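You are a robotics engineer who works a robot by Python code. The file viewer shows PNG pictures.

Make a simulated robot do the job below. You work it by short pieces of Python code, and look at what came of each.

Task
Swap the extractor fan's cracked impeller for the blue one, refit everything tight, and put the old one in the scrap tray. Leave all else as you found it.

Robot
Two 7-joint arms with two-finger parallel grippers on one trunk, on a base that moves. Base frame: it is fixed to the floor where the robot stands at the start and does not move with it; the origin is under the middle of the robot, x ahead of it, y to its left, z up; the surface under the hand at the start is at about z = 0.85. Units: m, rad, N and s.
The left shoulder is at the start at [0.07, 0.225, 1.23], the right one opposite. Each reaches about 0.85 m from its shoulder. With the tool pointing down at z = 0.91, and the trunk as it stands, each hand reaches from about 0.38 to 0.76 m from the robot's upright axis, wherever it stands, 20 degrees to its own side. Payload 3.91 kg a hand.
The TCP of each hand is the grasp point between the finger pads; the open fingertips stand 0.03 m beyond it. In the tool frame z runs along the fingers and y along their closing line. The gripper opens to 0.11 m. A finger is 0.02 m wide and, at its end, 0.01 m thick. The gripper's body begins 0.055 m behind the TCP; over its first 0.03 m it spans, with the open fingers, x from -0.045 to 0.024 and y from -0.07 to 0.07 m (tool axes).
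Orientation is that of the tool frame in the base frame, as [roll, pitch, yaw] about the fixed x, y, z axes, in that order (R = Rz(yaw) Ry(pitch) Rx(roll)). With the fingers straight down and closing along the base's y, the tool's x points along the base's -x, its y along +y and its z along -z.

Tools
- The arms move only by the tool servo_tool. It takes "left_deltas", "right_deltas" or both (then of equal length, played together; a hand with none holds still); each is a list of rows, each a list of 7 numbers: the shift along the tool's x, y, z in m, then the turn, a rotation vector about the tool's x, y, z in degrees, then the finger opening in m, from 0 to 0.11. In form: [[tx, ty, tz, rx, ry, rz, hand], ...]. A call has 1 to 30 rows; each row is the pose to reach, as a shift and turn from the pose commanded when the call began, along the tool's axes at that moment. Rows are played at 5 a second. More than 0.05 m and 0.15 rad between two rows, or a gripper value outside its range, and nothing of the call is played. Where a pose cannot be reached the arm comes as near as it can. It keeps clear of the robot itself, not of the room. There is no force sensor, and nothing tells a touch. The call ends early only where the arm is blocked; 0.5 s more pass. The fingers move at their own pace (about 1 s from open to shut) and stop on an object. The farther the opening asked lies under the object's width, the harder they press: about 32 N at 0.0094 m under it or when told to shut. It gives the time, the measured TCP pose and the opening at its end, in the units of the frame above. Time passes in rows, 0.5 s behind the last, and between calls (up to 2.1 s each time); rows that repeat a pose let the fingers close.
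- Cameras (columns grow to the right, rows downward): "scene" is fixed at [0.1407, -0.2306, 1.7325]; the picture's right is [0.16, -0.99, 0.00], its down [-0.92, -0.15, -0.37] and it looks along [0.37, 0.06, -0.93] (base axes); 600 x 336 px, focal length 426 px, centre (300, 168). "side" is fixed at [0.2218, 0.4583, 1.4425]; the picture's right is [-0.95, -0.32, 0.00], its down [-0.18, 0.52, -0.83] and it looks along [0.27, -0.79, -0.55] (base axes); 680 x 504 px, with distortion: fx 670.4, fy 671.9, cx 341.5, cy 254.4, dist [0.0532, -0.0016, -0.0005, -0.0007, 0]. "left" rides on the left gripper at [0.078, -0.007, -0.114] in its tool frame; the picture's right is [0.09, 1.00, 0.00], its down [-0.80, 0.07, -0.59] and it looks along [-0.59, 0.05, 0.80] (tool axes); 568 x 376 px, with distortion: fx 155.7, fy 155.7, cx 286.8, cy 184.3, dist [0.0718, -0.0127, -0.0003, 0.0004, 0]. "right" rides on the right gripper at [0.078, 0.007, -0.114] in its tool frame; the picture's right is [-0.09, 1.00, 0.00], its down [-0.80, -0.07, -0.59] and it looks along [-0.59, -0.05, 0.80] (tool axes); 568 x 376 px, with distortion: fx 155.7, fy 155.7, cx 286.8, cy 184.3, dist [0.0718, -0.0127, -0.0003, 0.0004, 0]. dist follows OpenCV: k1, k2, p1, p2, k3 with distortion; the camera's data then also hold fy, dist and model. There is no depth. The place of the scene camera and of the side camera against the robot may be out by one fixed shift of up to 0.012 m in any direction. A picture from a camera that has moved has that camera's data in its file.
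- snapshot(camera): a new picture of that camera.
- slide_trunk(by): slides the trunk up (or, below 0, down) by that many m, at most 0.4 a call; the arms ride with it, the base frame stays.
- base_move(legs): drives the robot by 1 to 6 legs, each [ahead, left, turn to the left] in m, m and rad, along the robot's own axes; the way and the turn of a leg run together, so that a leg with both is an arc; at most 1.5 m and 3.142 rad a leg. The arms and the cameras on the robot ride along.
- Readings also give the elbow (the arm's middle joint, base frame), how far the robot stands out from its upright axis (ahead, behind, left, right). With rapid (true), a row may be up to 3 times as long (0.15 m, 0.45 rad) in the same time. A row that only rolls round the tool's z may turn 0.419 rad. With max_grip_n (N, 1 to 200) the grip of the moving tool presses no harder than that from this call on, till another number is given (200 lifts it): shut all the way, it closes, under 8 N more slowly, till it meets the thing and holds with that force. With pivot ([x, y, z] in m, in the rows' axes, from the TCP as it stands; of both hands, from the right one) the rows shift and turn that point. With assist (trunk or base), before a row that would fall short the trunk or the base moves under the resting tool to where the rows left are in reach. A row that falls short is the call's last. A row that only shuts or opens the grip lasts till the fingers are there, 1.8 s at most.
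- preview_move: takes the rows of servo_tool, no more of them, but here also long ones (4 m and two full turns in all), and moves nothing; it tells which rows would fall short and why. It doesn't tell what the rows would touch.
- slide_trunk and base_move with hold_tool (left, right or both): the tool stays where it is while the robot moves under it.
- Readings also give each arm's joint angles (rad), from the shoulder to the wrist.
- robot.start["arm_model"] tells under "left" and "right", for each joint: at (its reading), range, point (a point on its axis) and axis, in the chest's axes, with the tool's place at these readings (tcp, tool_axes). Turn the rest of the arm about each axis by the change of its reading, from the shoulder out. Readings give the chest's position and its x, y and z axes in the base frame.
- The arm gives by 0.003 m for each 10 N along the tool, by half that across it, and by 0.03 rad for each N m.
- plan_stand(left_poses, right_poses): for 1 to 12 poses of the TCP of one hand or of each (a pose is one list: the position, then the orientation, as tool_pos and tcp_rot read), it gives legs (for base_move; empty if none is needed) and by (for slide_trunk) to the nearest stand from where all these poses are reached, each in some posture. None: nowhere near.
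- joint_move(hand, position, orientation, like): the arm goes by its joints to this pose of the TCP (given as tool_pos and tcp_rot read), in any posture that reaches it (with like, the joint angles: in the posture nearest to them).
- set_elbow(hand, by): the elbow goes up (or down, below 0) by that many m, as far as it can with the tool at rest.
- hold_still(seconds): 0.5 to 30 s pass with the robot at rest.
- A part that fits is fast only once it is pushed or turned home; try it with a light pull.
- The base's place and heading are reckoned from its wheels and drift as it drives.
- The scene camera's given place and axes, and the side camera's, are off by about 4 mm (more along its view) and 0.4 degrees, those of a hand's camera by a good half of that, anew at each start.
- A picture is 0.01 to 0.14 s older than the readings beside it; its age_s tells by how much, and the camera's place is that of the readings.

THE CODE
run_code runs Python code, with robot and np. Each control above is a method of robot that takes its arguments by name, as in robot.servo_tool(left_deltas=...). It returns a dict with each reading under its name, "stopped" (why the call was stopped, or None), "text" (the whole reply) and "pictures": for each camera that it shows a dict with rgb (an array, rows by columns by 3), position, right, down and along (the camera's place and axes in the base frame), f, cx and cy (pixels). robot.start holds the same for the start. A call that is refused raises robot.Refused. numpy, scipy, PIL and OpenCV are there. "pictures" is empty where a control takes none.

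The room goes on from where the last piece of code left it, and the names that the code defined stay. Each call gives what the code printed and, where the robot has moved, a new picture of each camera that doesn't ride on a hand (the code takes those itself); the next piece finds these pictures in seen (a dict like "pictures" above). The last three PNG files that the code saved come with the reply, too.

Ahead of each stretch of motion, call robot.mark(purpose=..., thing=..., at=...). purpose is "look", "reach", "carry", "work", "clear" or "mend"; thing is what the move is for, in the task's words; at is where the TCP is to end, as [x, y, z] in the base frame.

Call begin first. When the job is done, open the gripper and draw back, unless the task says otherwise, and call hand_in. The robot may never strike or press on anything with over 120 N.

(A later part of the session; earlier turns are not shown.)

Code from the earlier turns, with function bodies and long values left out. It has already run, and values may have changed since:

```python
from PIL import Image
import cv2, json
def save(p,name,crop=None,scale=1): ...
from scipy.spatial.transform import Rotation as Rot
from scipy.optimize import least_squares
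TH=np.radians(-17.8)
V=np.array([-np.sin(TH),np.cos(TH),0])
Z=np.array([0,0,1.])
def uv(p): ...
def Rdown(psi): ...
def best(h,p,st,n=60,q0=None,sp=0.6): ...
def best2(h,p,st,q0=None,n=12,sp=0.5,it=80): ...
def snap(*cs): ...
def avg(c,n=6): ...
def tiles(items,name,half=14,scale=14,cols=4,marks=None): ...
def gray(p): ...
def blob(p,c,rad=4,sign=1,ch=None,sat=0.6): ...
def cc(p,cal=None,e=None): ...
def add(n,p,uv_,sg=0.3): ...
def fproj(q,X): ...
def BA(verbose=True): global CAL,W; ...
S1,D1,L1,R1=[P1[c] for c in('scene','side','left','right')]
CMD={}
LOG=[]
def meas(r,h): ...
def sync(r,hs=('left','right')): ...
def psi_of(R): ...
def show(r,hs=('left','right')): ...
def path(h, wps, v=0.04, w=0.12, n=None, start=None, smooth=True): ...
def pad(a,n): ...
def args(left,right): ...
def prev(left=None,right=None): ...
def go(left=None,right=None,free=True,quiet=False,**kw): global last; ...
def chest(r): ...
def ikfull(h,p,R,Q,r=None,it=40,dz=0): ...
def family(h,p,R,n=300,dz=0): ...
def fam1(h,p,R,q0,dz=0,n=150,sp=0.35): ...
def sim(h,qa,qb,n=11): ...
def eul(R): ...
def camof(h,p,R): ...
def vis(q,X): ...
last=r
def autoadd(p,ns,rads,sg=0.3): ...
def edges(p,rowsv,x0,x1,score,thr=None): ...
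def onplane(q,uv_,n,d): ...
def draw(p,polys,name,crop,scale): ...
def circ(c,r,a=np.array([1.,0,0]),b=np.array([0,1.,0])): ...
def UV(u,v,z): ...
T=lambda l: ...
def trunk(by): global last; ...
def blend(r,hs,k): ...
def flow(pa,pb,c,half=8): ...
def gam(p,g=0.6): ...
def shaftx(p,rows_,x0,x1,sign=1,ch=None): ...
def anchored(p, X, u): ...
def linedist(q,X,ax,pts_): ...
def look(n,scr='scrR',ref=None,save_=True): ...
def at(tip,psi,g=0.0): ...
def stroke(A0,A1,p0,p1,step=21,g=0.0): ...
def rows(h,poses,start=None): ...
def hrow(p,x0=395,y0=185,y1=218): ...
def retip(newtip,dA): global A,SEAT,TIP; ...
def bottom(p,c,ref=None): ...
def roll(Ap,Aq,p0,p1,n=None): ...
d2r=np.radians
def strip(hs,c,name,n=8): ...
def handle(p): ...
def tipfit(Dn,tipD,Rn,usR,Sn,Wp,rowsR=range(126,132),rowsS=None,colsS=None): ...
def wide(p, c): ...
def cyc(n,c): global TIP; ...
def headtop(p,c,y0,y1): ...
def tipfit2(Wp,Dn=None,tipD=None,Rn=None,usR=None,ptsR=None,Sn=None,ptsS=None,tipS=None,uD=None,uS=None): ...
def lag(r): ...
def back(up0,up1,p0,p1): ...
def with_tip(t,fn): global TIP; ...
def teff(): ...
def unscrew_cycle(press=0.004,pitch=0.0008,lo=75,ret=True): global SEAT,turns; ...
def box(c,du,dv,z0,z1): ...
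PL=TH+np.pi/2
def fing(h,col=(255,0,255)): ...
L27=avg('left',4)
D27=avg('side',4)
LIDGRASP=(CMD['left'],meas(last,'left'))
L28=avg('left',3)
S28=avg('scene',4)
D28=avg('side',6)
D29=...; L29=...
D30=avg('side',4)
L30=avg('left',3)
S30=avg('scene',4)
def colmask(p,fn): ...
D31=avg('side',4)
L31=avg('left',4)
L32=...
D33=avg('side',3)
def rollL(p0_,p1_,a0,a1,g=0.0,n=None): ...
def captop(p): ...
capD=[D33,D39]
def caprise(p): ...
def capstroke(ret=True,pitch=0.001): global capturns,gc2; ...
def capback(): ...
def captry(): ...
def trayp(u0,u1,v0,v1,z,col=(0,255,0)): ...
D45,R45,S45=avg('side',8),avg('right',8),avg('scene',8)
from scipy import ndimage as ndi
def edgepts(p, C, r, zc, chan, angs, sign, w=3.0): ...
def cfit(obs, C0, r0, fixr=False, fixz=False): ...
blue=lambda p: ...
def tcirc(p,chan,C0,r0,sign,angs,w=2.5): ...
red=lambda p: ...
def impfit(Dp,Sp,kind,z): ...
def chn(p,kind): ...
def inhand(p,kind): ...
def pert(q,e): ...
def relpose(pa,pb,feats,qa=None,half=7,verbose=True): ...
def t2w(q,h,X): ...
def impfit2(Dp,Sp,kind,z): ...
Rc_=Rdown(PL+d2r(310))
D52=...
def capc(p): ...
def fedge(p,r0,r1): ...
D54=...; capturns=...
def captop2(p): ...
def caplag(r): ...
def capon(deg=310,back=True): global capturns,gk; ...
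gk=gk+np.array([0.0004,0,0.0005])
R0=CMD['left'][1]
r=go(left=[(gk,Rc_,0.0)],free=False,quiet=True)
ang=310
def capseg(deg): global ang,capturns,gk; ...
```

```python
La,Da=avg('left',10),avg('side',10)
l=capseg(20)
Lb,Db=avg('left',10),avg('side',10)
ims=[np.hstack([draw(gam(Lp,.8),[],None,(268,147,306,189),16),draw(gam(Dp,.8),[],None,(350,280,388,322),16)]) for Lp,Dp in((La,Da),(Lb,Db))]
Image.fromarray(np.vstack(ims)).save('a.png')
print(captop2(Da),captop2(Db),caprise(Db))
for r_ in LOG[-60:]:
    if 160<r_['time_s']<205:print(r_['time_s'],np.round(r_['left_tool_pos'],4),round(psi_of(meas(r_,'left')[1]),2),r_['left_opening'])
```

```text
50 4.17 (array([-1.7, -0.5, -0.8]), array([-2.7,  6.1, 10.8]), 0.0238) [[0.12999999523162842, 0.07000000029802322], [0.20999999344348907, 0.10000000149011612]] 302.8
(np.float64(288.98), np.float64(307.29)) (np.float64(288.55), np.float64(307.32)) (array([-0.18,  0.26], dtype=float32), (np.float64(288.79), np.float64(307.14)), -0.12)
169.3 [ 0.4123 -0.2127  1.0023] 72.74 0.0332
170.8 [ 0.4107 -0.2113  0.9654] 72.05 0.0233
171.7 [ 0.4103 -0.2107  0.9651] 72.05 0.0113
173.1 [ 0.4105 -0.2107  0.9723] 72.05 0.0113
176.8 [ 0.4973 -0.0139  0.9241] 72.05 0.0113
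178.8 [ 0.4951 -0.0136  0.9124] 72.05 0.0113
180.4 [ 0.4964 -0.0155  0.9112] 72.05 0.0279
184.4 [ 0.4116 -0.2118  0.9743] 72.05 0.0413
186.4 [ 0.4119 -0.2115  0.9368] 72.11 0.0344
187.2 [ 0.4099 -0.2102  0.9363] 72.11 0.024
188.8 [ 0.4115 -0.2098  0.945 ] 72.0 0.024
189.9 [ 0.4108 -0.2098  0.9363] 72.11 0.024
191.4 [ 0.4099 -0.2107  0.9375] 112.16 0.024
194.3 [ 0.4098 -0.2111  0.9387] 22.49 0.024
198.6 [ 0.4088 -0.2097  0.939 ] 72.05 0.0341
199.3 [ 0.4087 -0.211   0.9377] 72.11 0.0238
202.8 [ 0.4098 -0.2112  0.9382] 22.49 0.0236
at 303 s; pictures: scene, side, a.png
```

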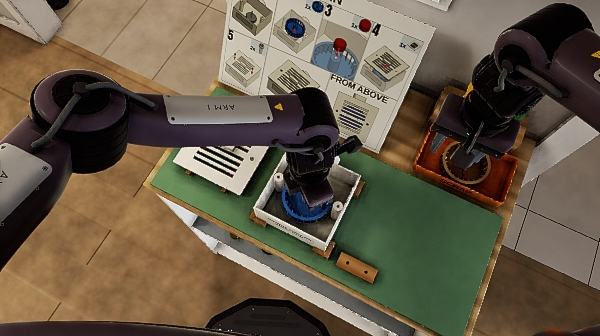

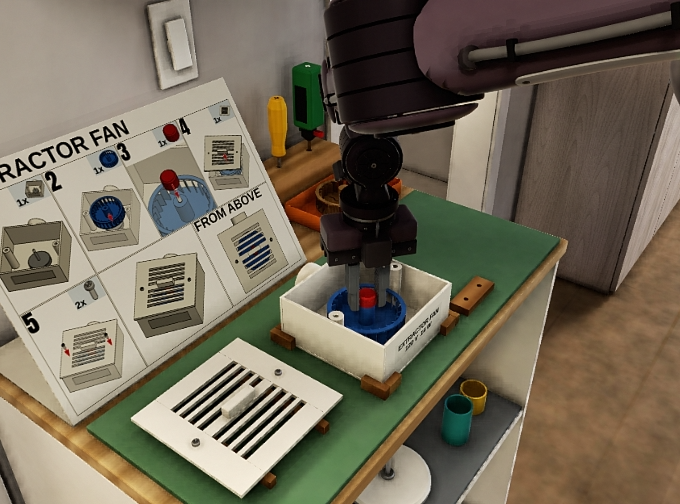

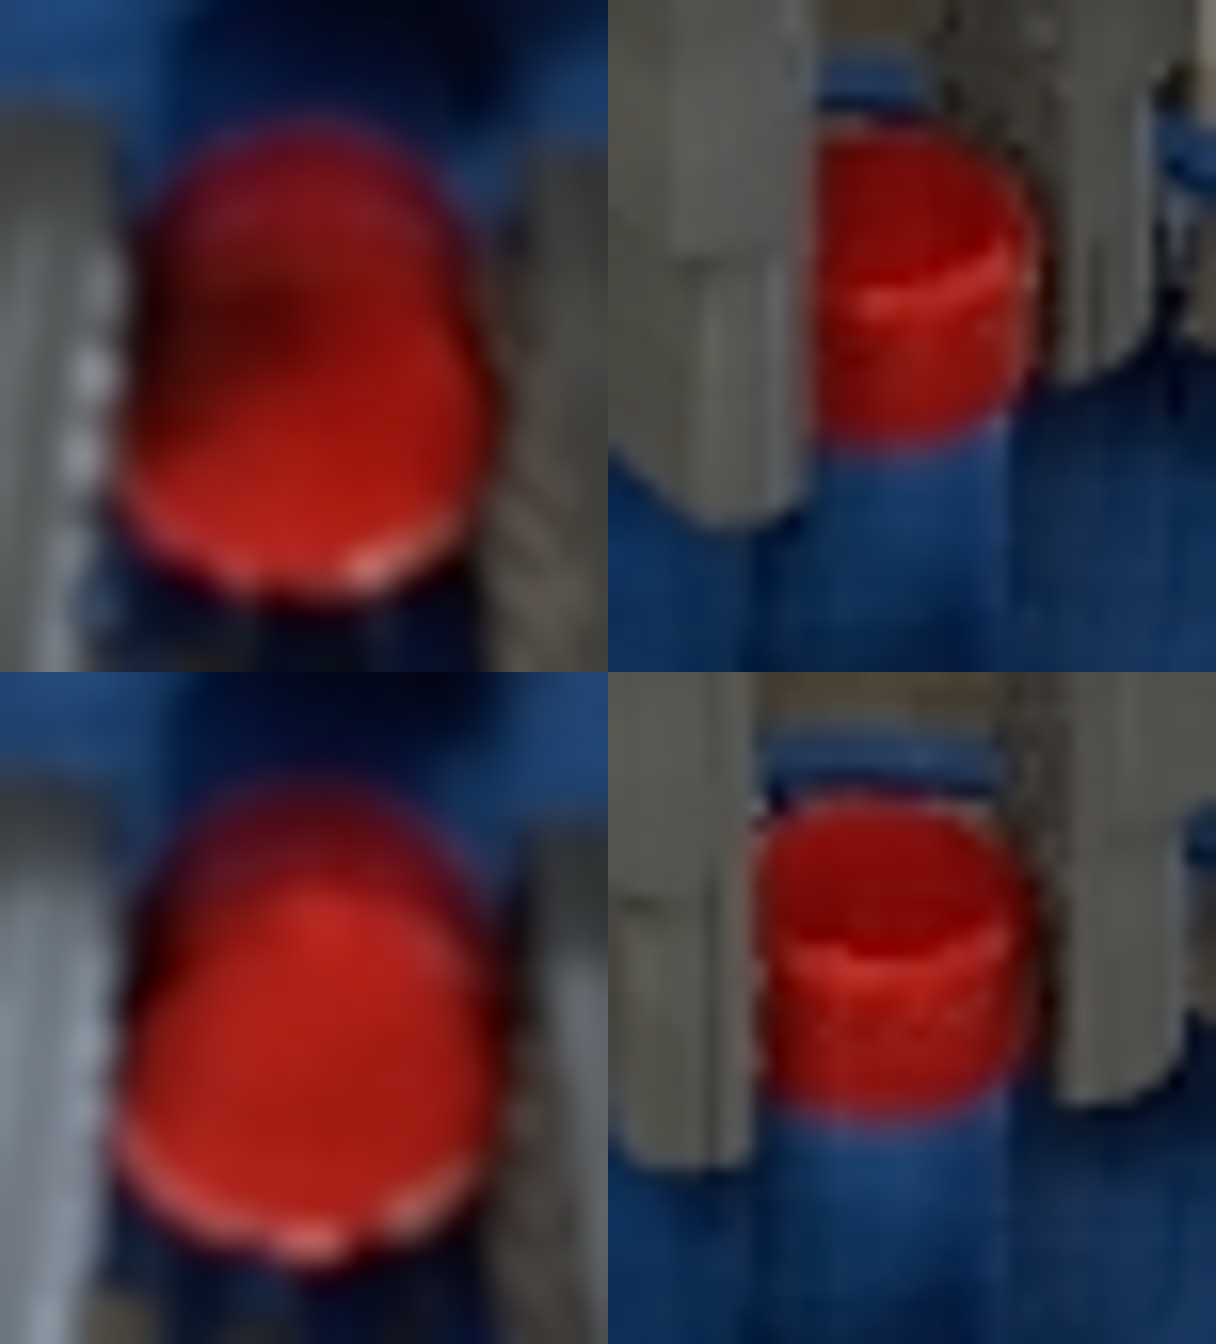

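```python
e=gk.copy()
r=go(left=rollL(gk,gk,PL+d2r(ang),PL+d2r(ang-20)),free=False,quiet=True);ang-=20;print(caplag(r))
Dc=avg('side',10);Lc=avg('left',6)
r=go(left=[(gk+0.0015*Z,CMD['left'][1],0.0),(gk+0.0028*Z,CMD['left'][1],0.0)],free=False,quiet=True);print(caplag(r))
Dd=avg('side',10)
print([captop2(p) for p in(Da,Db,Dc,Dd)],[flow(Dc,Dd,c,6) for c in((336,316),(283,297),(384,345))])
def enh(p):
    g=p['f32'][286:310,356:380].sum(2);g=g-ndi.gaussian_filter(g,1.5);return cv2.resize(np.clip(128+g*8,0,255).astype(np.uint8),None,fx=16,fy=16,interpolation=cv2.INTER_CUBIC)
Image.fromarray(np.hstack([enh(p) for p in(Da,Db,Dc,Dd)])).save('a.png')
```

```text
(array([-1.9,  0. , -0.8]), array([-3.6,  7. ,  8.9]), 0.024)
(array([-1.8,  0.1, -3.5]), array([-2.2,  5.3,  3.9]), 0.024)
[(np.float64(288.98), np.float64(307.29)), (np.float64(288.55), np.float64(307.32)), (np.float64(288.38), np.float64(307.25)), (np.float64(288.37), np.float64(307.31))] [(array([ 0.  , -0.04], dtype=float32), 0.997), (array([-0.05,  0.05], dtype=float32), 0.998), (array([-0.02, -0.  ], dtype=float32), 1.0)]
at 304 s; pictures: scene, side, a.png
```

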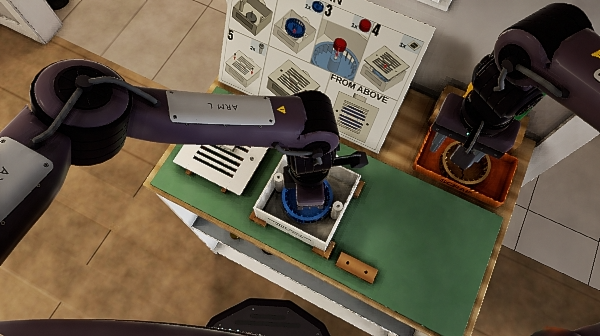

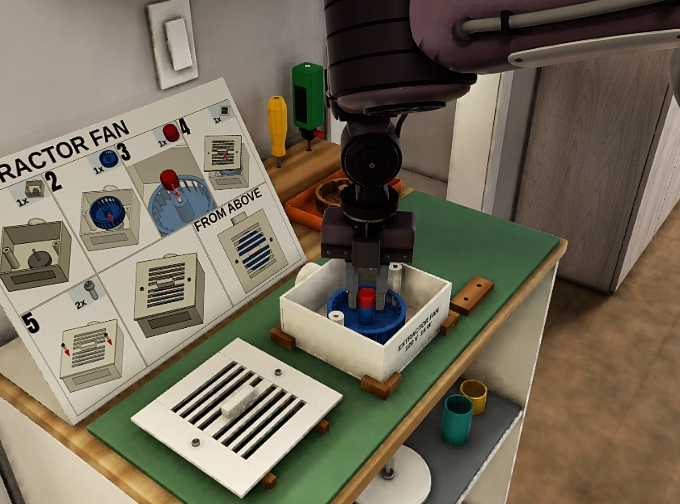

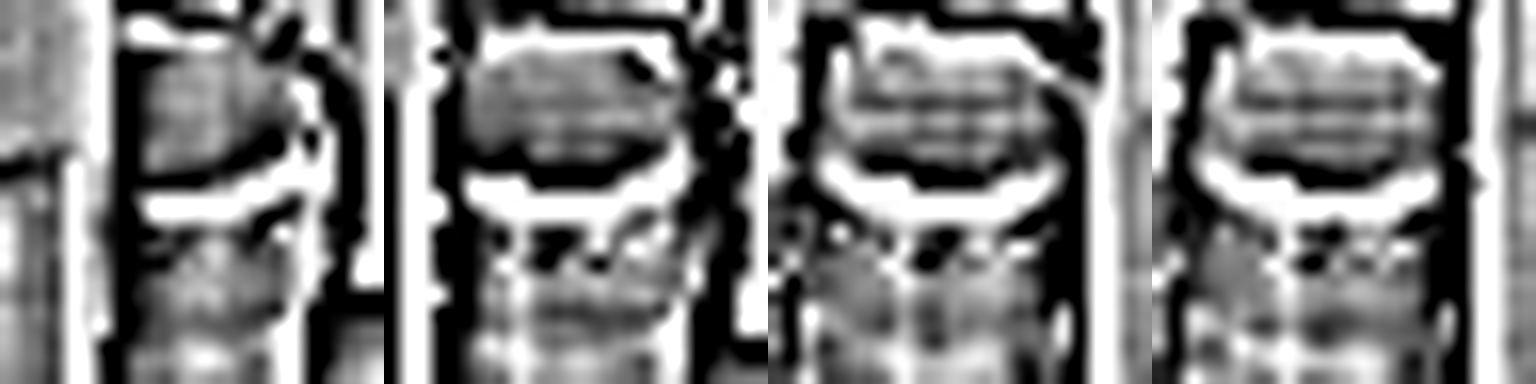

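```python
def lineedge(p,A,B,chan,sign,n=14,w=2.5,lo=.08,hi=.92):
    q=cc(p) if 'cal' not in p else p['cal'];out=[]
    for t in np.linspace(lo,hi,n):
        X=A+t*(B-A);u=fproj(q,X);tt=fproj(q,X+1e-2*(B-A))-u;nn=np.array([tt[1],-tt[0]]);nn/=np.linalg.norm(nn)
        s=np.arange(-w,w+.01,.1);P_=u+s[:,None]*nn-.5
        v=ndi.map_coordinates(chan,[P_[:,1],P_[:,0]],order=3,mode='nearest');g=np.abs(np.gradient(v)) if sign==0 else sign*np.gradient(v);i=g[3:-3].argmax()+3
        gg=np.clip(g-0.5*g[i],0,None);l=h=i
        while l>0 and gg[l-1]>0:l-=1
        while h<len(s)-1 and gg[h+1]>0:h+=1
        if g[i]>0.8:out.append(u+nn*(s[l:h+1]@gg[l:h+1])/gg[l:h+1].sum())
    return np.array(out)
def rect(x):
    cx,cy,z,th,a,b=x;u=np.array([np.cos(th),np.sin(th),0]);v=np.array([-np.sin(th),np.cos(th),0]);c=np.array([cx,cy,z])
    return [c+a*u+b*v,c+a*u-b*v,c-a*u-b*v,c-a*u+b*v]   # BL,BR,FR,FL ; edges: 0 back,1 right,2 front,3 left
def rfit(obs,x0,free=(0,1,2,3),its=3,w=2.5):
    x=np.array(x0,float);free=list(free)
    for it in range(its):
        E=[]
        for p,edges in obs:
            C=rect(x)
            for e in edges:
                lo,hi=(.08,.92) if isinstance(e,int) else e[1:];e=e if isinstance(e,int) else e[0]
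                pts=lineedge(p,C[e],C[(e+1)%4],p['f32'][:,:,2],0,w=w if it==0 else 1.6,lo=lo,hi=hi)
                if len(pts):E.append((cc(p) if 'cal' not in p else p['cal'],e,pts))
        def res(y):
            xx=x.copy();xx[free]=y;C=rect(xx);o=[]
            for q,e,pts in E:
                L_=fproj(q,C[e]+np.linspace(0,1,60)[:,None]*(C[(e+1)%4]-C[e]))
                for u in pts:
                    i=min(np.linalg.norm(L_-u,axis=1).argmin(),58);t=L_[i+1]-L_[i];t/=np.linalg.norm(t);o.append((u-L_[i])@[t[1],-t[0]])
            return np.array(o)
        s=least_squares(res,x[free],loss='soft_l1',f_scale=0.15,x_scale=1e-3);x[free]=s.x
    return x,round(float(np.median(np.abs(s.fun))),2)
def pr_(x):return 'u %.4f v %.4f z %.4f yaw %.2f a %.4f b %.4f'%(*uv(np.r_[x[:2],x[2]]),np.degrees(x[3]),x[4],x[5])
c=UV(0.481,0.138,0.878)
xl,m=rfit([(S45,[0,1,2,3]),(D45,[0,1,2,3])],[c[0],c[1],0.878,TH,0.0843,0.0843],free=range(6),w=3.5);print(pr_(xl),m)
pl=[(rect(xl)+rect(xl)[:1],(255,0,0))]
a_=draw(gam(S45,1),pl,None,(165,90,290,205),7);b_=draw(gam(D45,1),pl,None,(120,330,350,504),7*125/230*1.0)
Image.fromarray(np.vstack([a_[:,:870],b_[:,:870]])).save('a.png')
ims=[draw(gam(p,1),[],None,(134,0,434,220),2) for p in(L27,L28,L29,L30,L31,L32)]
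Image.fromarray(np.vstack([np.hstack(ims[:3]),np.hstack(ims[3:])])).save('b.png')
print([np.round(p['position'],4) for p in(L27,L28,L29,L30,L31,L32)])
```

```text
u 0.4811 v 0.1388 z 0.8775 yaw -17.89 a 0.0857 b 0.0854 0.18
[array([ 0.3915, -0.2876,  1.0788]), array([ 0.3924, -0.2877,  1.0861]), array([ 0.4792, -0.0911,  1.0376]), array([ 0.4765, -0.0894,  1.026 ]), array([ 0.4784, -0.0902,  1.025 ]), array([ 0.3928, -0.2863,  1.0877])]
at 304 s; pictures: a.png, b.png
```

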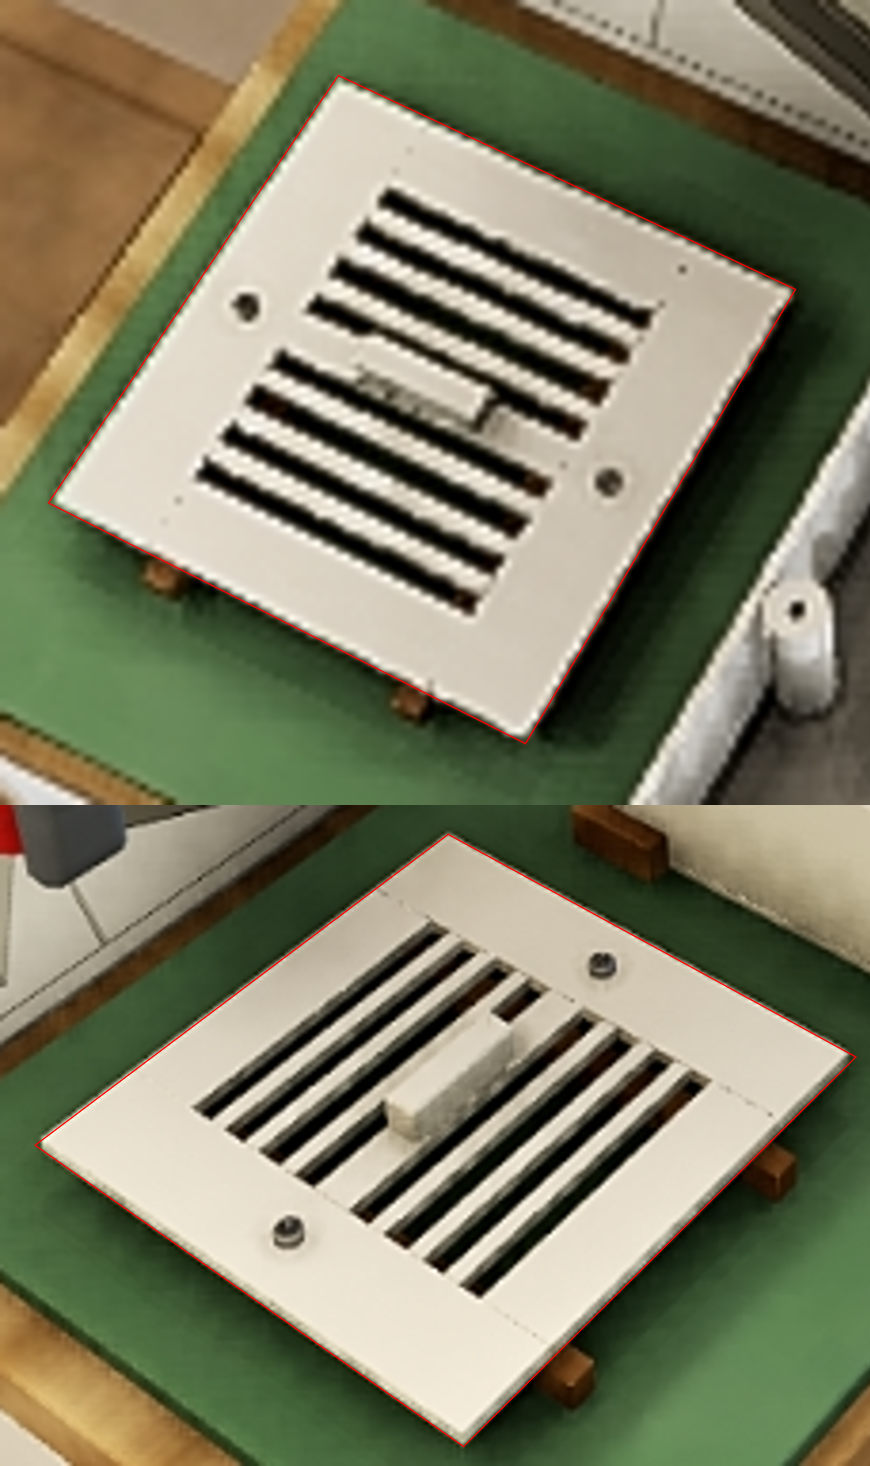

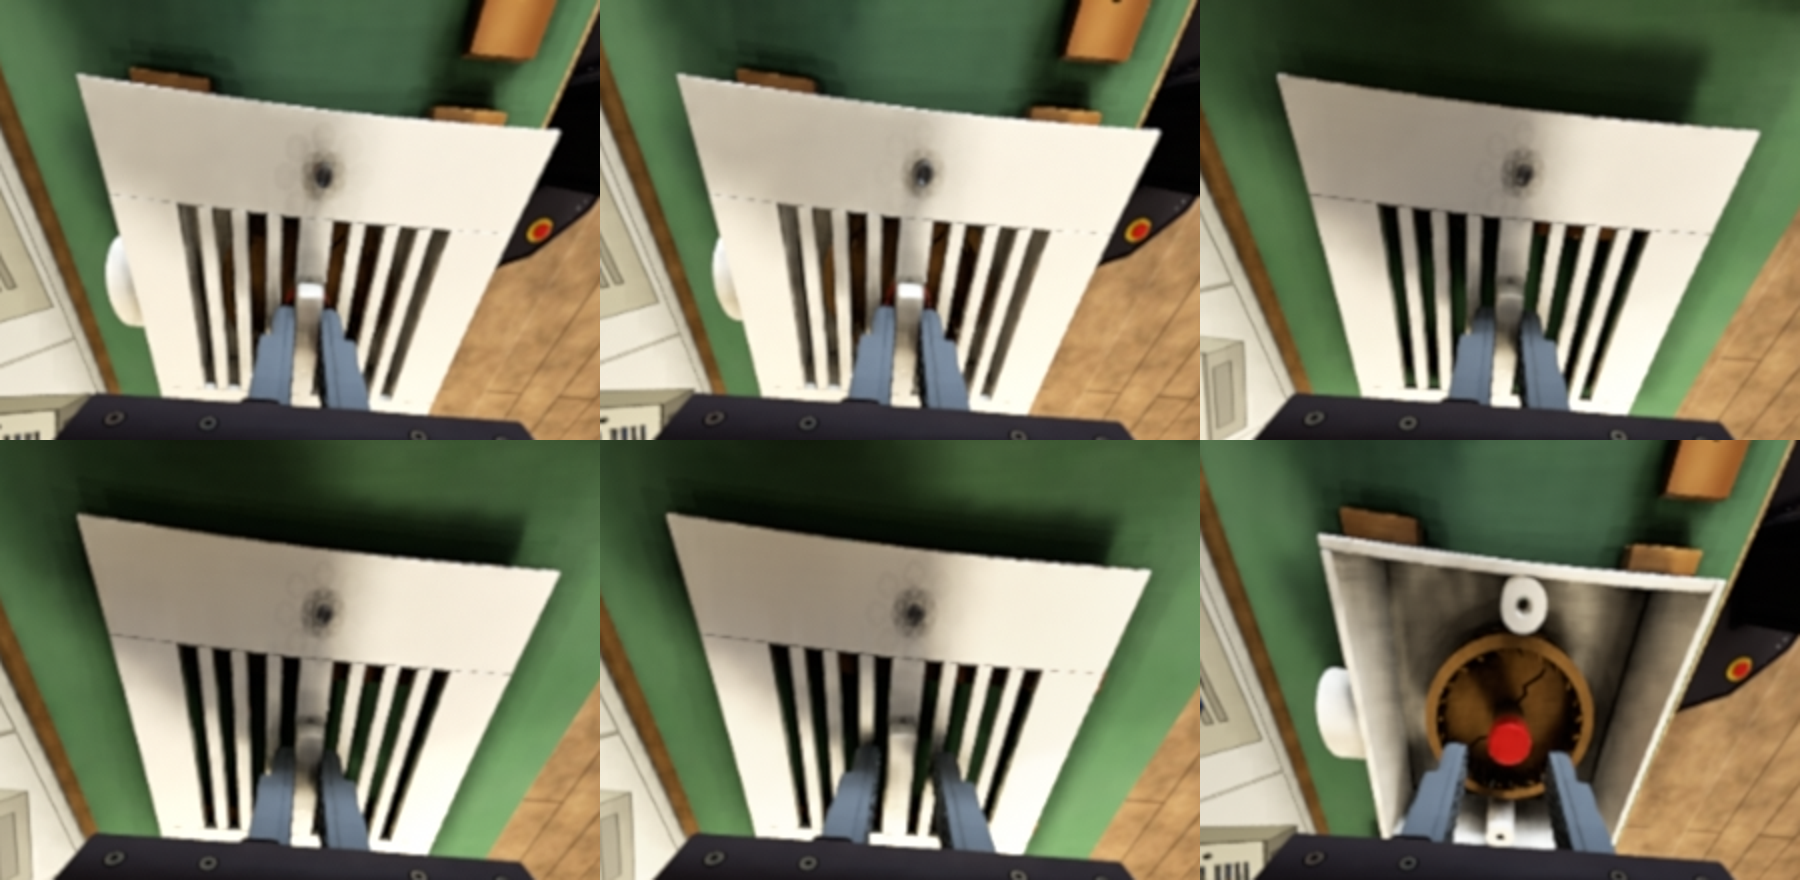

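```python
c=UV(0.455,-0.0763,0.9315)
xl0,m=rfit([(S1,[0,1,2,3]),(D1,[0,1,2,3])],[c[0],c[1],0.9315,TH,0.0857,0.0854],w=3);print('lid then',pr_(xl0),m)
Rl=Rdown(PL)
LG=LIDGRASP[1][0]+(xl[:3]-xl0[:3]);print(LG,uv(LG))
LG=np.r_[LG[:2],0.9112]
R0=CMD['left'][1]
robot.mark(purpose='clear',thing='red cap',at=(gk+0.04*Z).tolist())
go(left=[(gk+0.0005*Z,R0,0.0),(gk+0.0005*Z,R0,0.036)],free=False,quiet=True)
robot.mark(purpose='reach',thing='grille',at=LG.tolist())
ps=[(gk+0.007*Z,R0,0.036)]+path('left',[(gk+0.045*Z,R0,0.036),(0.5*(gk+LG)*[1,1,0]+0.99*Z,Rdown(PL+d2r(8)),0.034),(LG+0.05*Z-0.012*V,Rl,0.03),(LG+0.028*Z,Rl,0.03)],v=0.033,start=(gk+0.007*Z,R0))
ps=[(p,R,max(g,0.036 if p[2]<0.975 and i<4 else 0.03)) for i,(p,R,g) in enumerate(ps)];print(len(ps))
r=go(left=ps,free=False)
D55,L55,S55=avg('side',10),avg('left',8),avg('scene',10)
a_=draw(gam(L55,1),[],None,(134,0,434,220),3);b_=draw(gam(D55,.8),[],None,(270,235,460,385),660/150)
Image.fromarray(np.hstack([a_,b_[:660]])).save('a.png');print(caprise(D55),captop2(D55))
```

```text
lid then u 0.4551 v -0.0765 z 0.9305 yaw -17.77 a 0.0857 b 0.0854 0.45
[ 0.5009 -0.0136  0.9121] [0.4811 0.1402 0.9121]
11
left err mm [-0.8  1.2  0.4] rot mrad [ 3.6  7.9 -2.5]
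left [ 0.5001 -0.0124  0.9396] psi 72.1 z [-0.0079  0.0036 -1.    ] open 0.0298 q [ 1.45  0.17 -2.17  1.16 -0.96  0.12 -2.5 ]
t 308.6 chest [-0.0038, -0.1525, 1.4149]
(array([-0.17,  0.26], dtype=float32), (np.float64(288.48), np.float64(306.76)), 0.41) (np.float64(288.26), np.float64(306.98))
at 309 s; pictures: scene, side, a.png
```

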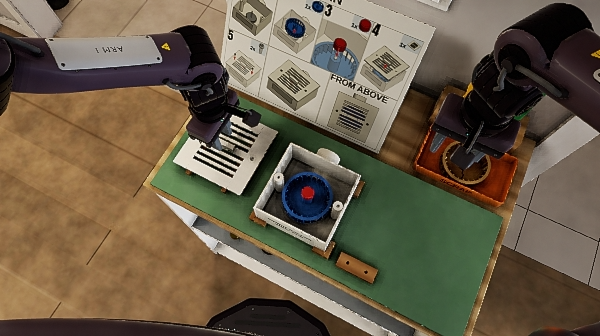

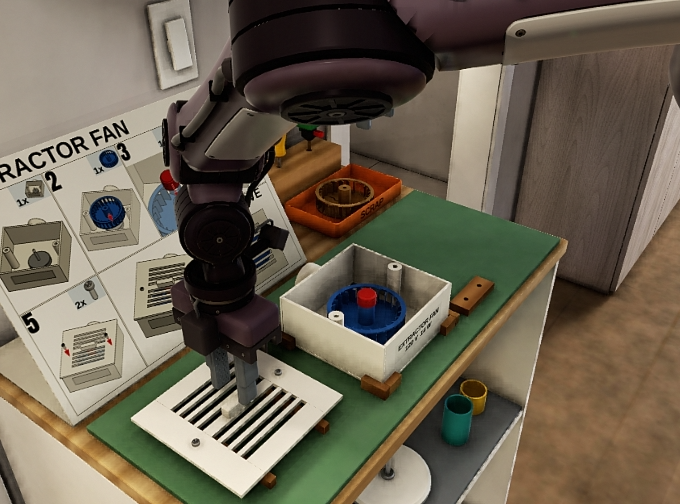

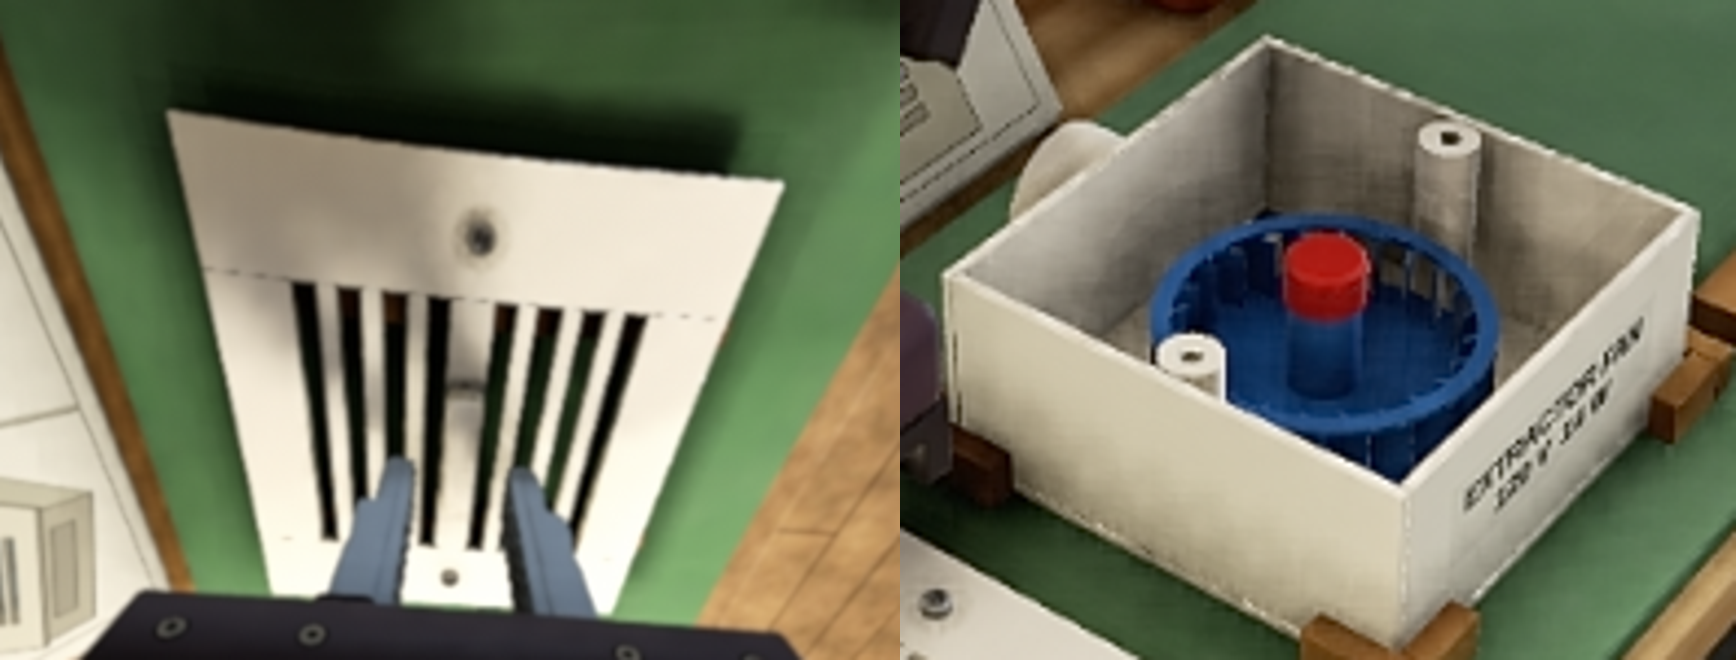

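```python
Image.fromarray(np.hstack([draw(gam(p,.8),[],None,(345,280,390,330),16) for p in(D30,D55)])).save('a.png')
def fl2(pa,pb,c,hx,hy,ch):
    a=ch(pa).astype(np.float32);b=ch(pb).astype(np.float32);x,y=c;m=3
    t=a[y-hy:y+hy+1,x-hx:x+hx+1];im=b[y-hy-m:y+hy+1+m,x-hx-m:x+hx+1+m]
    c_,Wm=cv2.findTransformECC(t,im,np.array([[1,0,m],[0,1,m]],np.float32),cv2.MOTION_TRANSLATION,(3,60,1e-5),None,1);return (Wm[:,2]-m).round(2),round(c_,3)
for ref_ in(D29,D30,D31):
    print('cap inner',fl2(ref_,D55,(367,298),6,4,lambda p:p['f32'].sum(2)),'bosses',flow(ref_,D55,(336,316),6),flow(ref_,D55,(394,267),6))
for p in(D30,D55):print(p['f32'][284:312,364:370].mean(1).round(0).T)
c=UV(0.455,-0.0763,0.927)
xh0,m=rfit([(S30,[0,1,2,3]),(D30,[0,1])],[c[0],c[1],0.927,TH,0.081,0.081],free=range(6),w=2);print('housing then',pr_(xh0),m)
xh1,m=rfit([(S55,[0,1,2,3]),(D55,[0,1])],xh0,free=(0,1,3),w=2);print('housing now',pr_(xh1),m)
HF=[(336,316),(394,267),(283,297),(353,244),(450,283),(384,346),(420,328),(433,314)]
print([flow(D30,D55,c_,5) for c_ in HF]);print([flow(S30,S55,c_,4) for c_ in[(291,144),(360,175),(326,248),(255,209),(338,206),(279,179),(327,155)]])
q27=cc(L27);zt=0.9315
FLid=[(174,38),(412,66),(295,87),(224,103),(358,116),(259,107),(318,112),(238,192),(327,198),(277,109),(301,111),(254,192)]
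q55=dict(cc(L55))
# express the present camera relative to the grille as if it lay on the housing
Lx=dict(L55);Lx['position']=np.array(L55['position'])-(xl[:3]-np.r_[xl0[:2],0.9312])
q55=relpose(L27,Lx,[(x,y,zt) for x,y in FLid])
a,Ra=t2w(q27,'left',[0,0,0.027]);b,Rb=t2w(q55,'left',[0,0,0.027]);print(a,b,uv(b-a)*1000,(Rot.from_matrix(Rb@Ra.T).as_rotvec()*1000).round(1))
```

```text
cap inner (array([0.  , 0.32], dtype=float32), 0.941) bosses (array([-0.17,  0.28], dtype=float32), 0.973) (array([-0.15,  0.2 ], dtype=float32), 0.953)
cap inner (array([-0.03,  0.31], dtype=float32), 0.943) bosses (array([-0.17,  0.29], dtype=float32), 0.973) (array([-0.2 ,  0.21], dtype=float32), 0.96)
cap inner (array([-0.02,  0.33], dtype=float32), 0.942) bosses (array([-0.17,  0.29], dtype=float32), 0.973) (array([-0.17,  0.19], dtype=float32), 0.961)
[[ 68.  72.  49.  81. 126. 146. 153. 155. 157. 158. 160. 161. 162. 163. 168. 153. 132. 126. 120. 119. 117. 112. 103.  93.  87.  77.  72.  70.]
 [ 44.  46.  15.  20.  27.  19.  15.  15.  16.  16.  16.  16.  16.  16.  25.  19.   9.  12.  10.  11.  11.  10.  12.  23.  41.  44.  43.  42.]
 [ 18.  22.   1.  10.  18.  13.  10.  10.  10.  10.  11.  11.  10.  10.  18.  12.   3.   6.   4.   6.   6.   4.   3.   6.  15.  14.  12.  11.]]
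[[ 24.  23.  17.  38. 111. 140. 150. 152. 154. 155. 156. 157. 157. 157. 165. 154. 131. 117. 109. 108. 105. 100.  92.  72.  44.  22.  12.  11.]
 [ 41.  42.  19.   5.  26.  20.  15.  15.  15.  16.  16.  16.  15.  14.  23.  20.  10.   9.   8.  10.   8.   6.  10.  18.  29.  35.  35.  37.]
 [ 67.  73.  43.  13.  27.  17.  11.  10.  10.  11.  11.  11.  10.   8.  17.  15.   5.   5.   5.   7.   5.   5.  13.  31.  55.  69.  71.  72.]]
housing then u 0.4540 v -0.0765 z 0.9250 yaw -17.84 a 0.0825 b 0.0815 0.14
housing now u 0.4538 v -0.0761 z 0.9250 yaw -17.85 a 0.0825 b 0.0815 0.19
[(array([-0.14,  0.27], dtype=float32), 0.967), (array([-0.17,  0.21], dtype=float32), 0.965), (array([-0.16,  0.21], dtype=float32), 0.984), (array([-0.05,  0.11], dtype=float32), 0.947), (array([-0.24,  0.26], dtype=float32), 0.984), (array([-0.25,  0.28], dtype=float32), 0.989), (array([-0.2 ,  0.31], dtype=float32), 0.937), (array([-0.08,  0.27], dtype=float32), 0.958)]
[(array([-0.11, -0.26], dtype=float32), 0.966), (array([-0.2 ,  0.02], dtype=float32), 0.976), (array([-0.27, -0.38], dtype=float32), 0.928), (array([-0.21, -0.  ], dtype=float32), 0.969), (array([-0.17, -0.09], dtype=float32), 0.858), (array([-0.45,  0.12], dtype=float32), 0.892), (array([-0.25, -0.02], dtype=float32), 0.957)]
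10 res [0.08 0.35 1.4  0.49 0.64 0.47 0.16 0.36 0.38 0.09]
[ 0.4074 -0.2111  0.9373] [ 0.4092 -0.2081  0.9626] [ 0.8031  3.4541 25.2416] [-13.4  25.1  -1.4]
at 309 s; pictures: a.png
```

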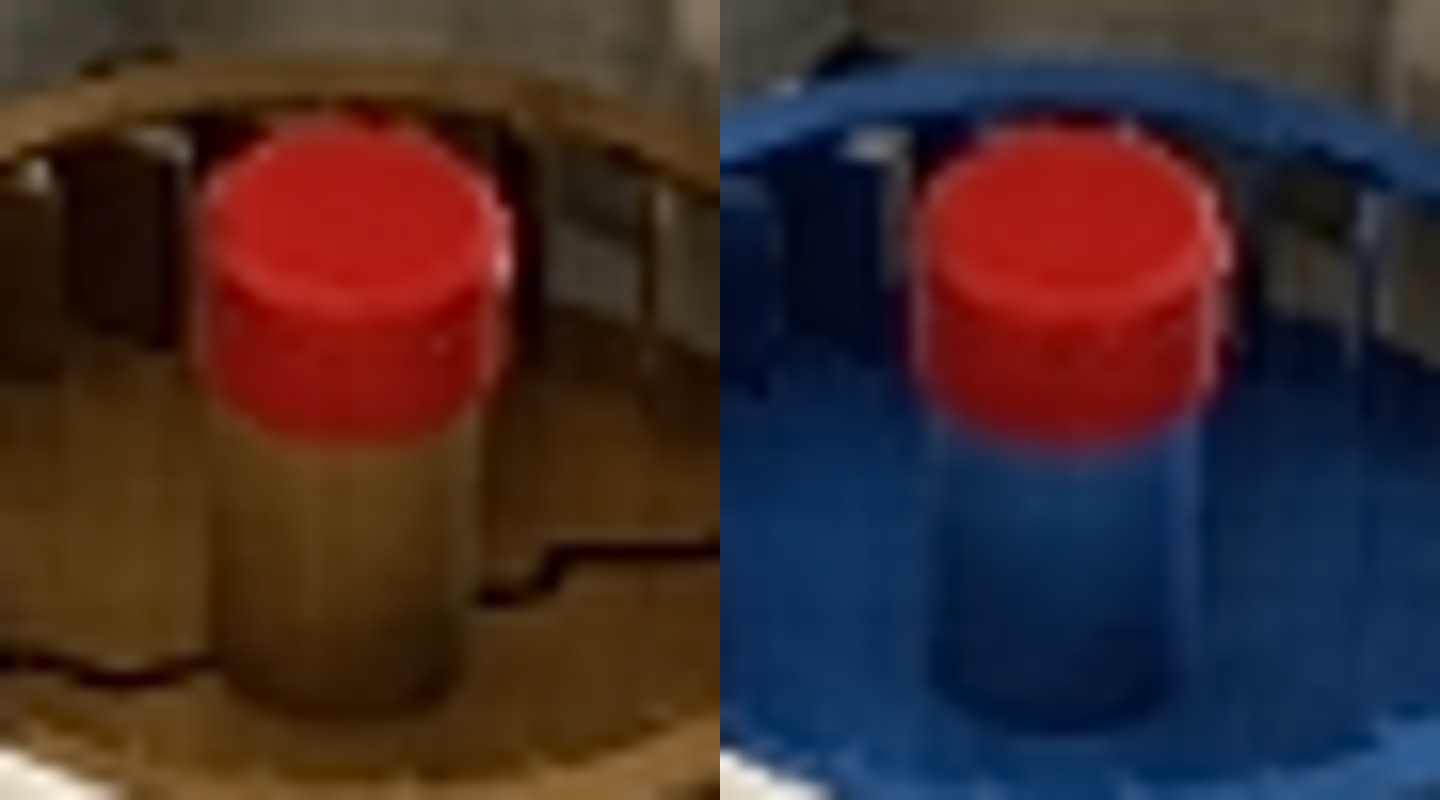

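```python
def dense(pa,pb,qa,qb,XS,its=(2.0,1.0,0.6),e0=None):
    # photometric fit of camera b's pose on 3-D points XS seen in picture a (high-passed)
    e=np.zeros(6) if e0 is None else e0
    for sg in its:
        def hp(p):
            g=gray(p).astype(float);g=g/ (ndi.gaussian_filter(ndi.maximum_filter(g,15),5)+10);return ndi.gaussian_filter(g,sg)
        A_=hp(pa);B_=ndi.spline_filter(hp(pb));u=fproj(qa,XS)-.5;va=ndi.map_coordinates(A_,[u[:,1],u[:,0]],order=3)
        def f(e):
            u=fproj(pert(qb,e),XS)-.5;return ndi.map_coordinates(B_,[u[:,1],u[:,0]],order=3,prefilter=False,mode='nearest')-va
        s=least_squares(f,e,loss='soft_l1',f_scale=0.08,x_scale=1e-3,diff_step=None);e=s.x
    return pert(qb,e),round(float(np.sqrt(np.mean(s.fun**2))),3)
gu,gv=np.meshgrid(np.arange(-0.09,0.0901,0.001),np.arange(-0.09,0.0301,0.001))
edge=((np.abs(np.abs(gu)-0.085)<0.004)&(gv>-0.089))|((np.abs(gv+0.085)<0.004)&(np.abs(gu)<0.089))
slots=(np.abs(gu)<0.052)&(np.abs(gu)>0.024)&(gv>-0.052)&(gv<0.02)
msk=edge|slots
c0=uv(np.r_[xl0[:2],0]);XS=np.array([UV(c0[0]+a_,c0[1]+b_,0.9315) for a_,b_ in zip(gu[msk],gv[msk])])
def lidrel(Lp,shift):
    q=cc(Lp);q['position']=np.array(q['position'])-shift
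    q,m=dense(L27,Lp,q27,q,XS);b,Rb=t2w(q,'left',[0,0,0.027]);a,Ra=t2w(q27,'left',[0,0,0.027])
    return (uv(b-a)*1000).round(2),uv(Rot.from_matrix(Rb@Ra.T).as_rotvec()*1000).round(1),m
sh=xl[:3]-np.r_[xl0[:2],0.9312]
print('L28',lidrel(L28,np.array(L28['position'])-L27['position']))
print('L30',lidrel(L30,np.array(L30['position'])-L27['position']))
print('L31',lidrel(L31,sh));print('L55',lidrel(L55,sh))
for p in(L27,L31,L55):
    b,Rb=t2w(cc(p),'left',[0,0,0.027]);print(uv(b),uv(Rot.from_matrix(Rb@Rl.T).as_rotvec()*1000).round(1))
```

```text
L28 (array([-0.02,  0.  ,  0.05]), array([-0.4, -1.1,  0.2]), 0.044)
L30 (array([-0.08, -0.32,  0.27]), array([ 3.5, -4. ,  2.2]), 0.163)
L31 (array([-3.47, -0.45,  0.19]), array([ 4.3, -6. ,  0.4]), 0.177)
L55 (array([ 0.15,  2.41, 27.12]), array([ 8. ,  3.9, -2. ]), 0.171)
[ 0.4524 -0.0765  0.9373] [ 3.4  2.8 -3.5]
[0.4752 0.1377 0.8833] [ 1.  -0.1 -2.9]
[0.4787 0.1398 0.9105] [ 1.6  8.5 -7.5]
at 309 s; pictures: none, as the robot has not moved
```

```python
p0,R0=CMD['left']
CMD['left']=(p0,Rot.from_rotvec(UV(0.0,0.006,-0.002)).as_matrix()@R0)
LG2=p0+UV(-0.0002,-0.0025,-0.0269);print(LG2)
robot.mark(purpose='reach',thing='grille',at=LG2.tolist())
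ps=[(LG2+dz*Z,Rl,g) for dz,g in((0.021,0.028),(0.012,0.025),(0.005,0.023),(0.001,0.022),(0,0.022))]+[(LG2,Rl,0.0)]
r=go(left=ps,free=False)
L56=avg('left',8);print(lidrel(L56,sh))
a_=draw(gam(L56,1),[],None,(134,0,434,220),3);b_=draw(gam(L27,1),[],None,(134,0,434,220),3)
Image.fromarray(np.hstack([a_,b_])).save('a.png')
for r_ in LOG:
    if 168<r_['time_s']<181:print(r_['time_s'],np.round(r_['left_tool_pos'],4),np.round(r_['left_joint angles'],2))
Image.fromarray(np.hstack([draw(gam(p,.8),[],None,(270,235,460,385),4) for p in(D27,D28)])).save('b.png')
```

```text
[ 0.5    -0.0159  0.9123]
left err mm [ 0.  -0.4  0. ] rot mrad [ 0.2 -5.9 -1.5]
left [ 0.5    -0.0163  0.9123] psi 72.1 z [ 0.0059  0.0002 -1.    ] open 0.0113 q [ 1.39  0.14 -2.19  1.1  -0.91  0.11 -2.51]
t 310.3 chest [-0.0038, -0.1526, 1.415]
(array([-0.08, -0.58,  0.87]), array([ 5.2, -9.3,  2.9]), 0.162)
169.3 [ 0.4123 -0.2127  1.0023] [ 1.6  -0.23 -2.12  1.33 -1.03  0.15 -1.96]
170.8 [ 0.4107 -0.2113  0.9654] [ 1.48 -0.24 -2.13  1.23 -1.03  0.08 -2.05]
171.7 [ 0.4103 -0.2107  0.9651] [ 1.48 -0.24 -2.13  1.23 -1.04  0.08 -2.05]
173.1 [ 0.4105 -0.2107  0.9723] [ 1.49 -0.23 -2.11  1.25 -1.04  0.08 -2.04]
176.8 [ 0.4973 -0.0139  0.9241] [ 1.47  0.14 -2.28  1.18 -0.86  0.16 -2.43]
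178.8 [ 0.4951 -0.0136  0.9124] [ 1.44  0.12 -2.29  1.14 -0.84  0.16 -2.44]
180.4 [ 0.4964 -0.0155  0.9112] [ 1.44  0.12 -2.29  1.14 -0.84  0.16 -2.44]
at 310 s; pictures: scene, side, a.png, b.png
```

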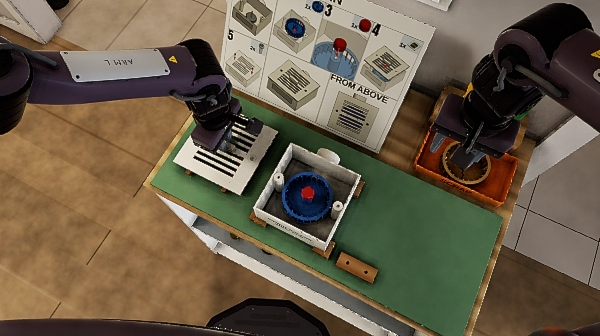

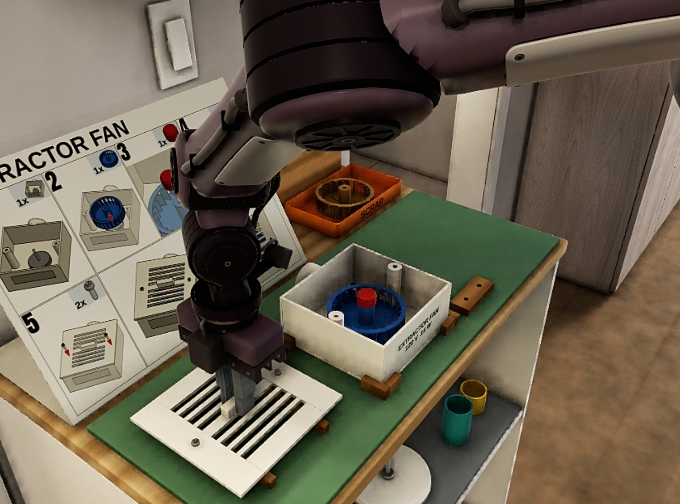

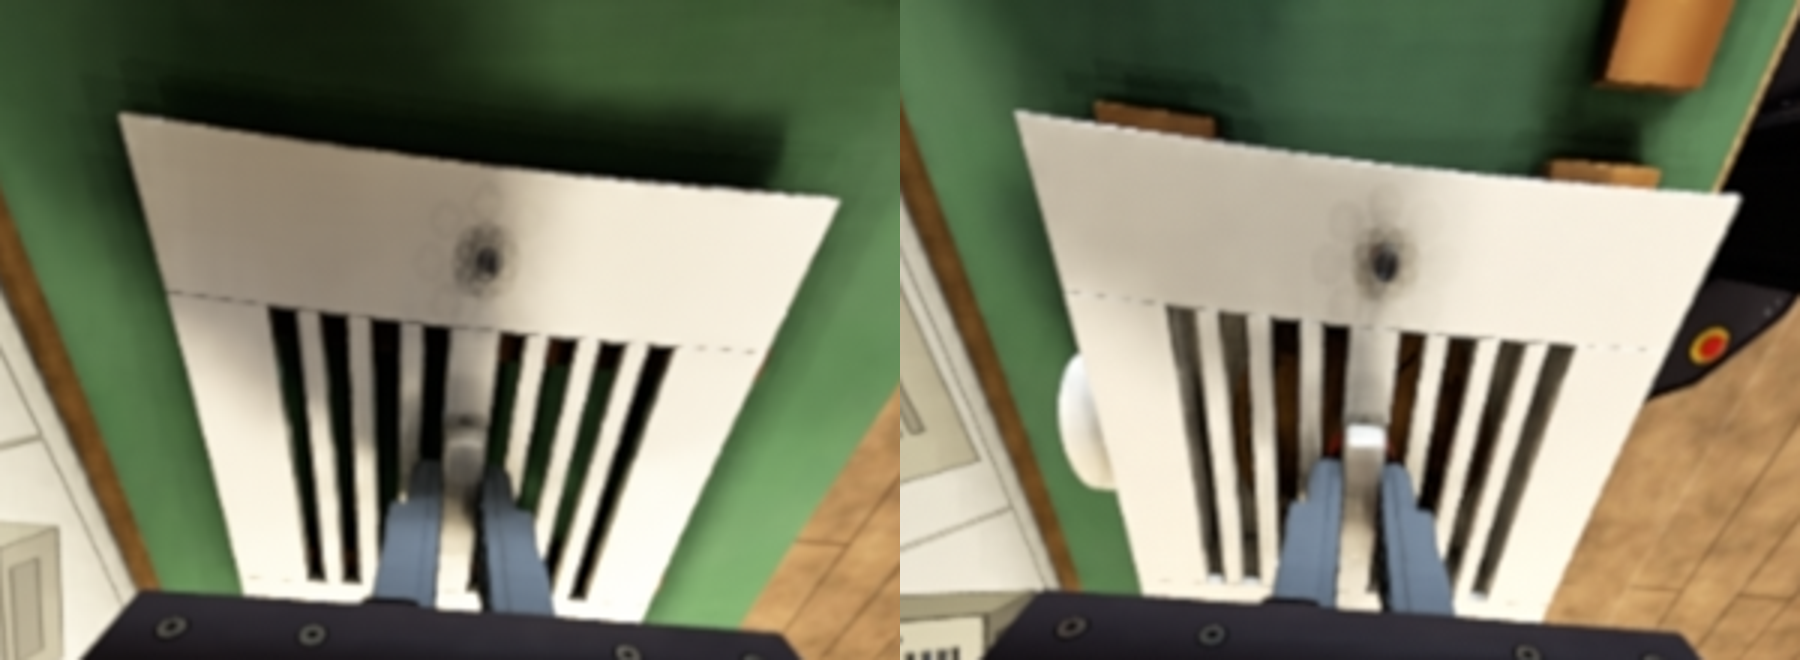

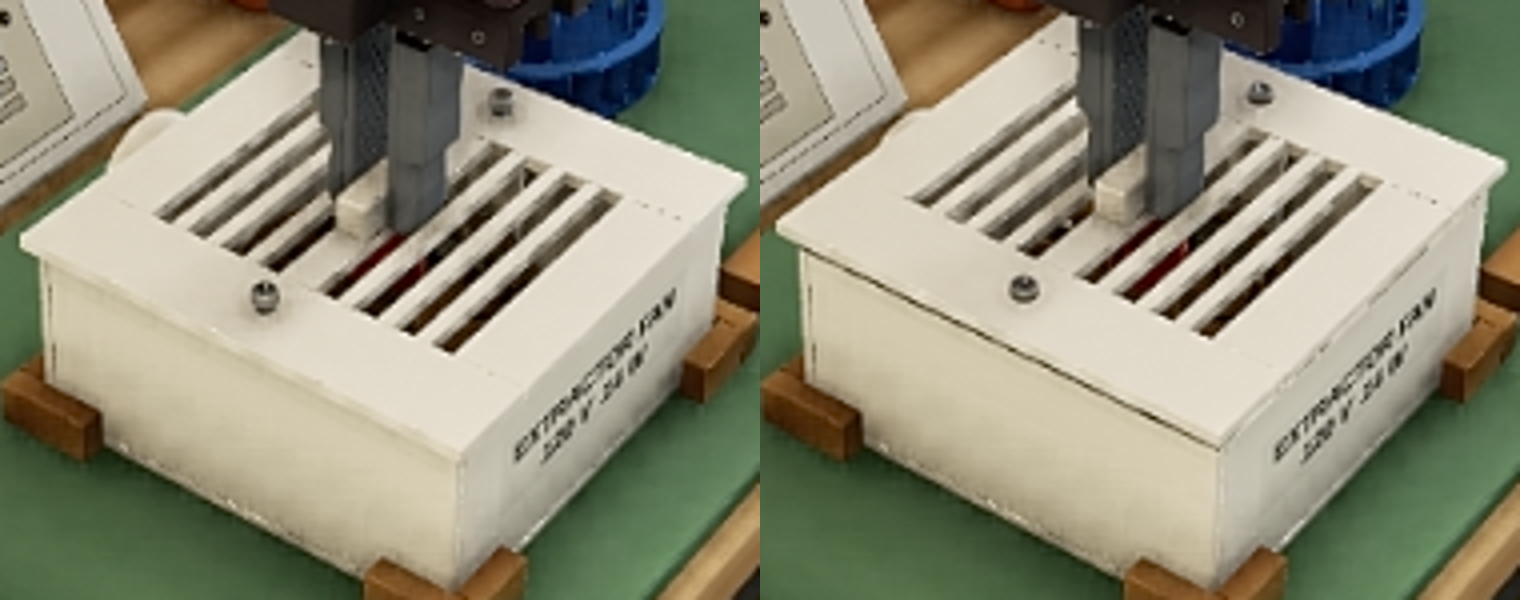

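```python
CMD['left']=(CMD['left'][0],Rot.from_rotvec(UV(0.0,-0.004,0.0)).as_matrix()@Rl)
LT=LIDGRASP[1][0]+UV(-0.0001,0.0002,0.0005);print(LT)
robot.mark(purpose='carry',thing='grille',at=LT.tolist())
ps=[(LG2+0.002*Z,Rl,0.0),(LG2+0.008*Z,Rl,0.0)]
way=[(LG2+0.055*Z,Rl,0.0),(LG2*[1,1,0]-0.03*V+0.997*Z,Rl,0.0),(LT*[1,1,0]+0.02*V+1.0*Z,Rl,0.0),(LT+0.028*Z,Rl,0.0)]
ps+=path('left',way,v=0.026,start=(LG2+0.008*Z,Rl))+[(LT+dz*Z,Rl,0.0) for dz in(0.02,0.016,0.014)];print(len(ps))
r=go(left=ps,free=False)
D57,L57,S57=avg('side',10),avg('left',8),avg('scene',10)
print(lidrel(L57,np.array(L57['position'])-L27['position']))
Image.fromarray(np.hstack([draw(gam(p,.8),[],None,(270,215,460,385),4) for p in(D57,D28)])).save('b.png')
Image.fromarray(np.hstack([draw(gam(p,.8),[],None,(235,130,385,265),5) for p in(S57,S28)])).save('a.png')
save(gam(L57,1),'c.png',None,2.5)
```

```text
[ 0.4103 -0.2105  0.9656]
18
left err mm [0.4 1.1 0.4] rot mrad [1.1 6.6 1.5]
left [ 0.4107 -0.2094  0.98  ] psi 72.3 z [-0.0066  0.0011 -1.    ] open 0.0111 q [ 1.45 -0.19 -2.02  1.25 -1.13  0.02 -2.09]
t 314.3 chest [-0.0066, -0.1534, 1.4149]
(array([ 0.02, -0.23,  0.82]), array([ 2.5, -7.1,  1.3]), 0.084)
at 314 s; pictures: scene, side, b.png, a.png, c.png
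```

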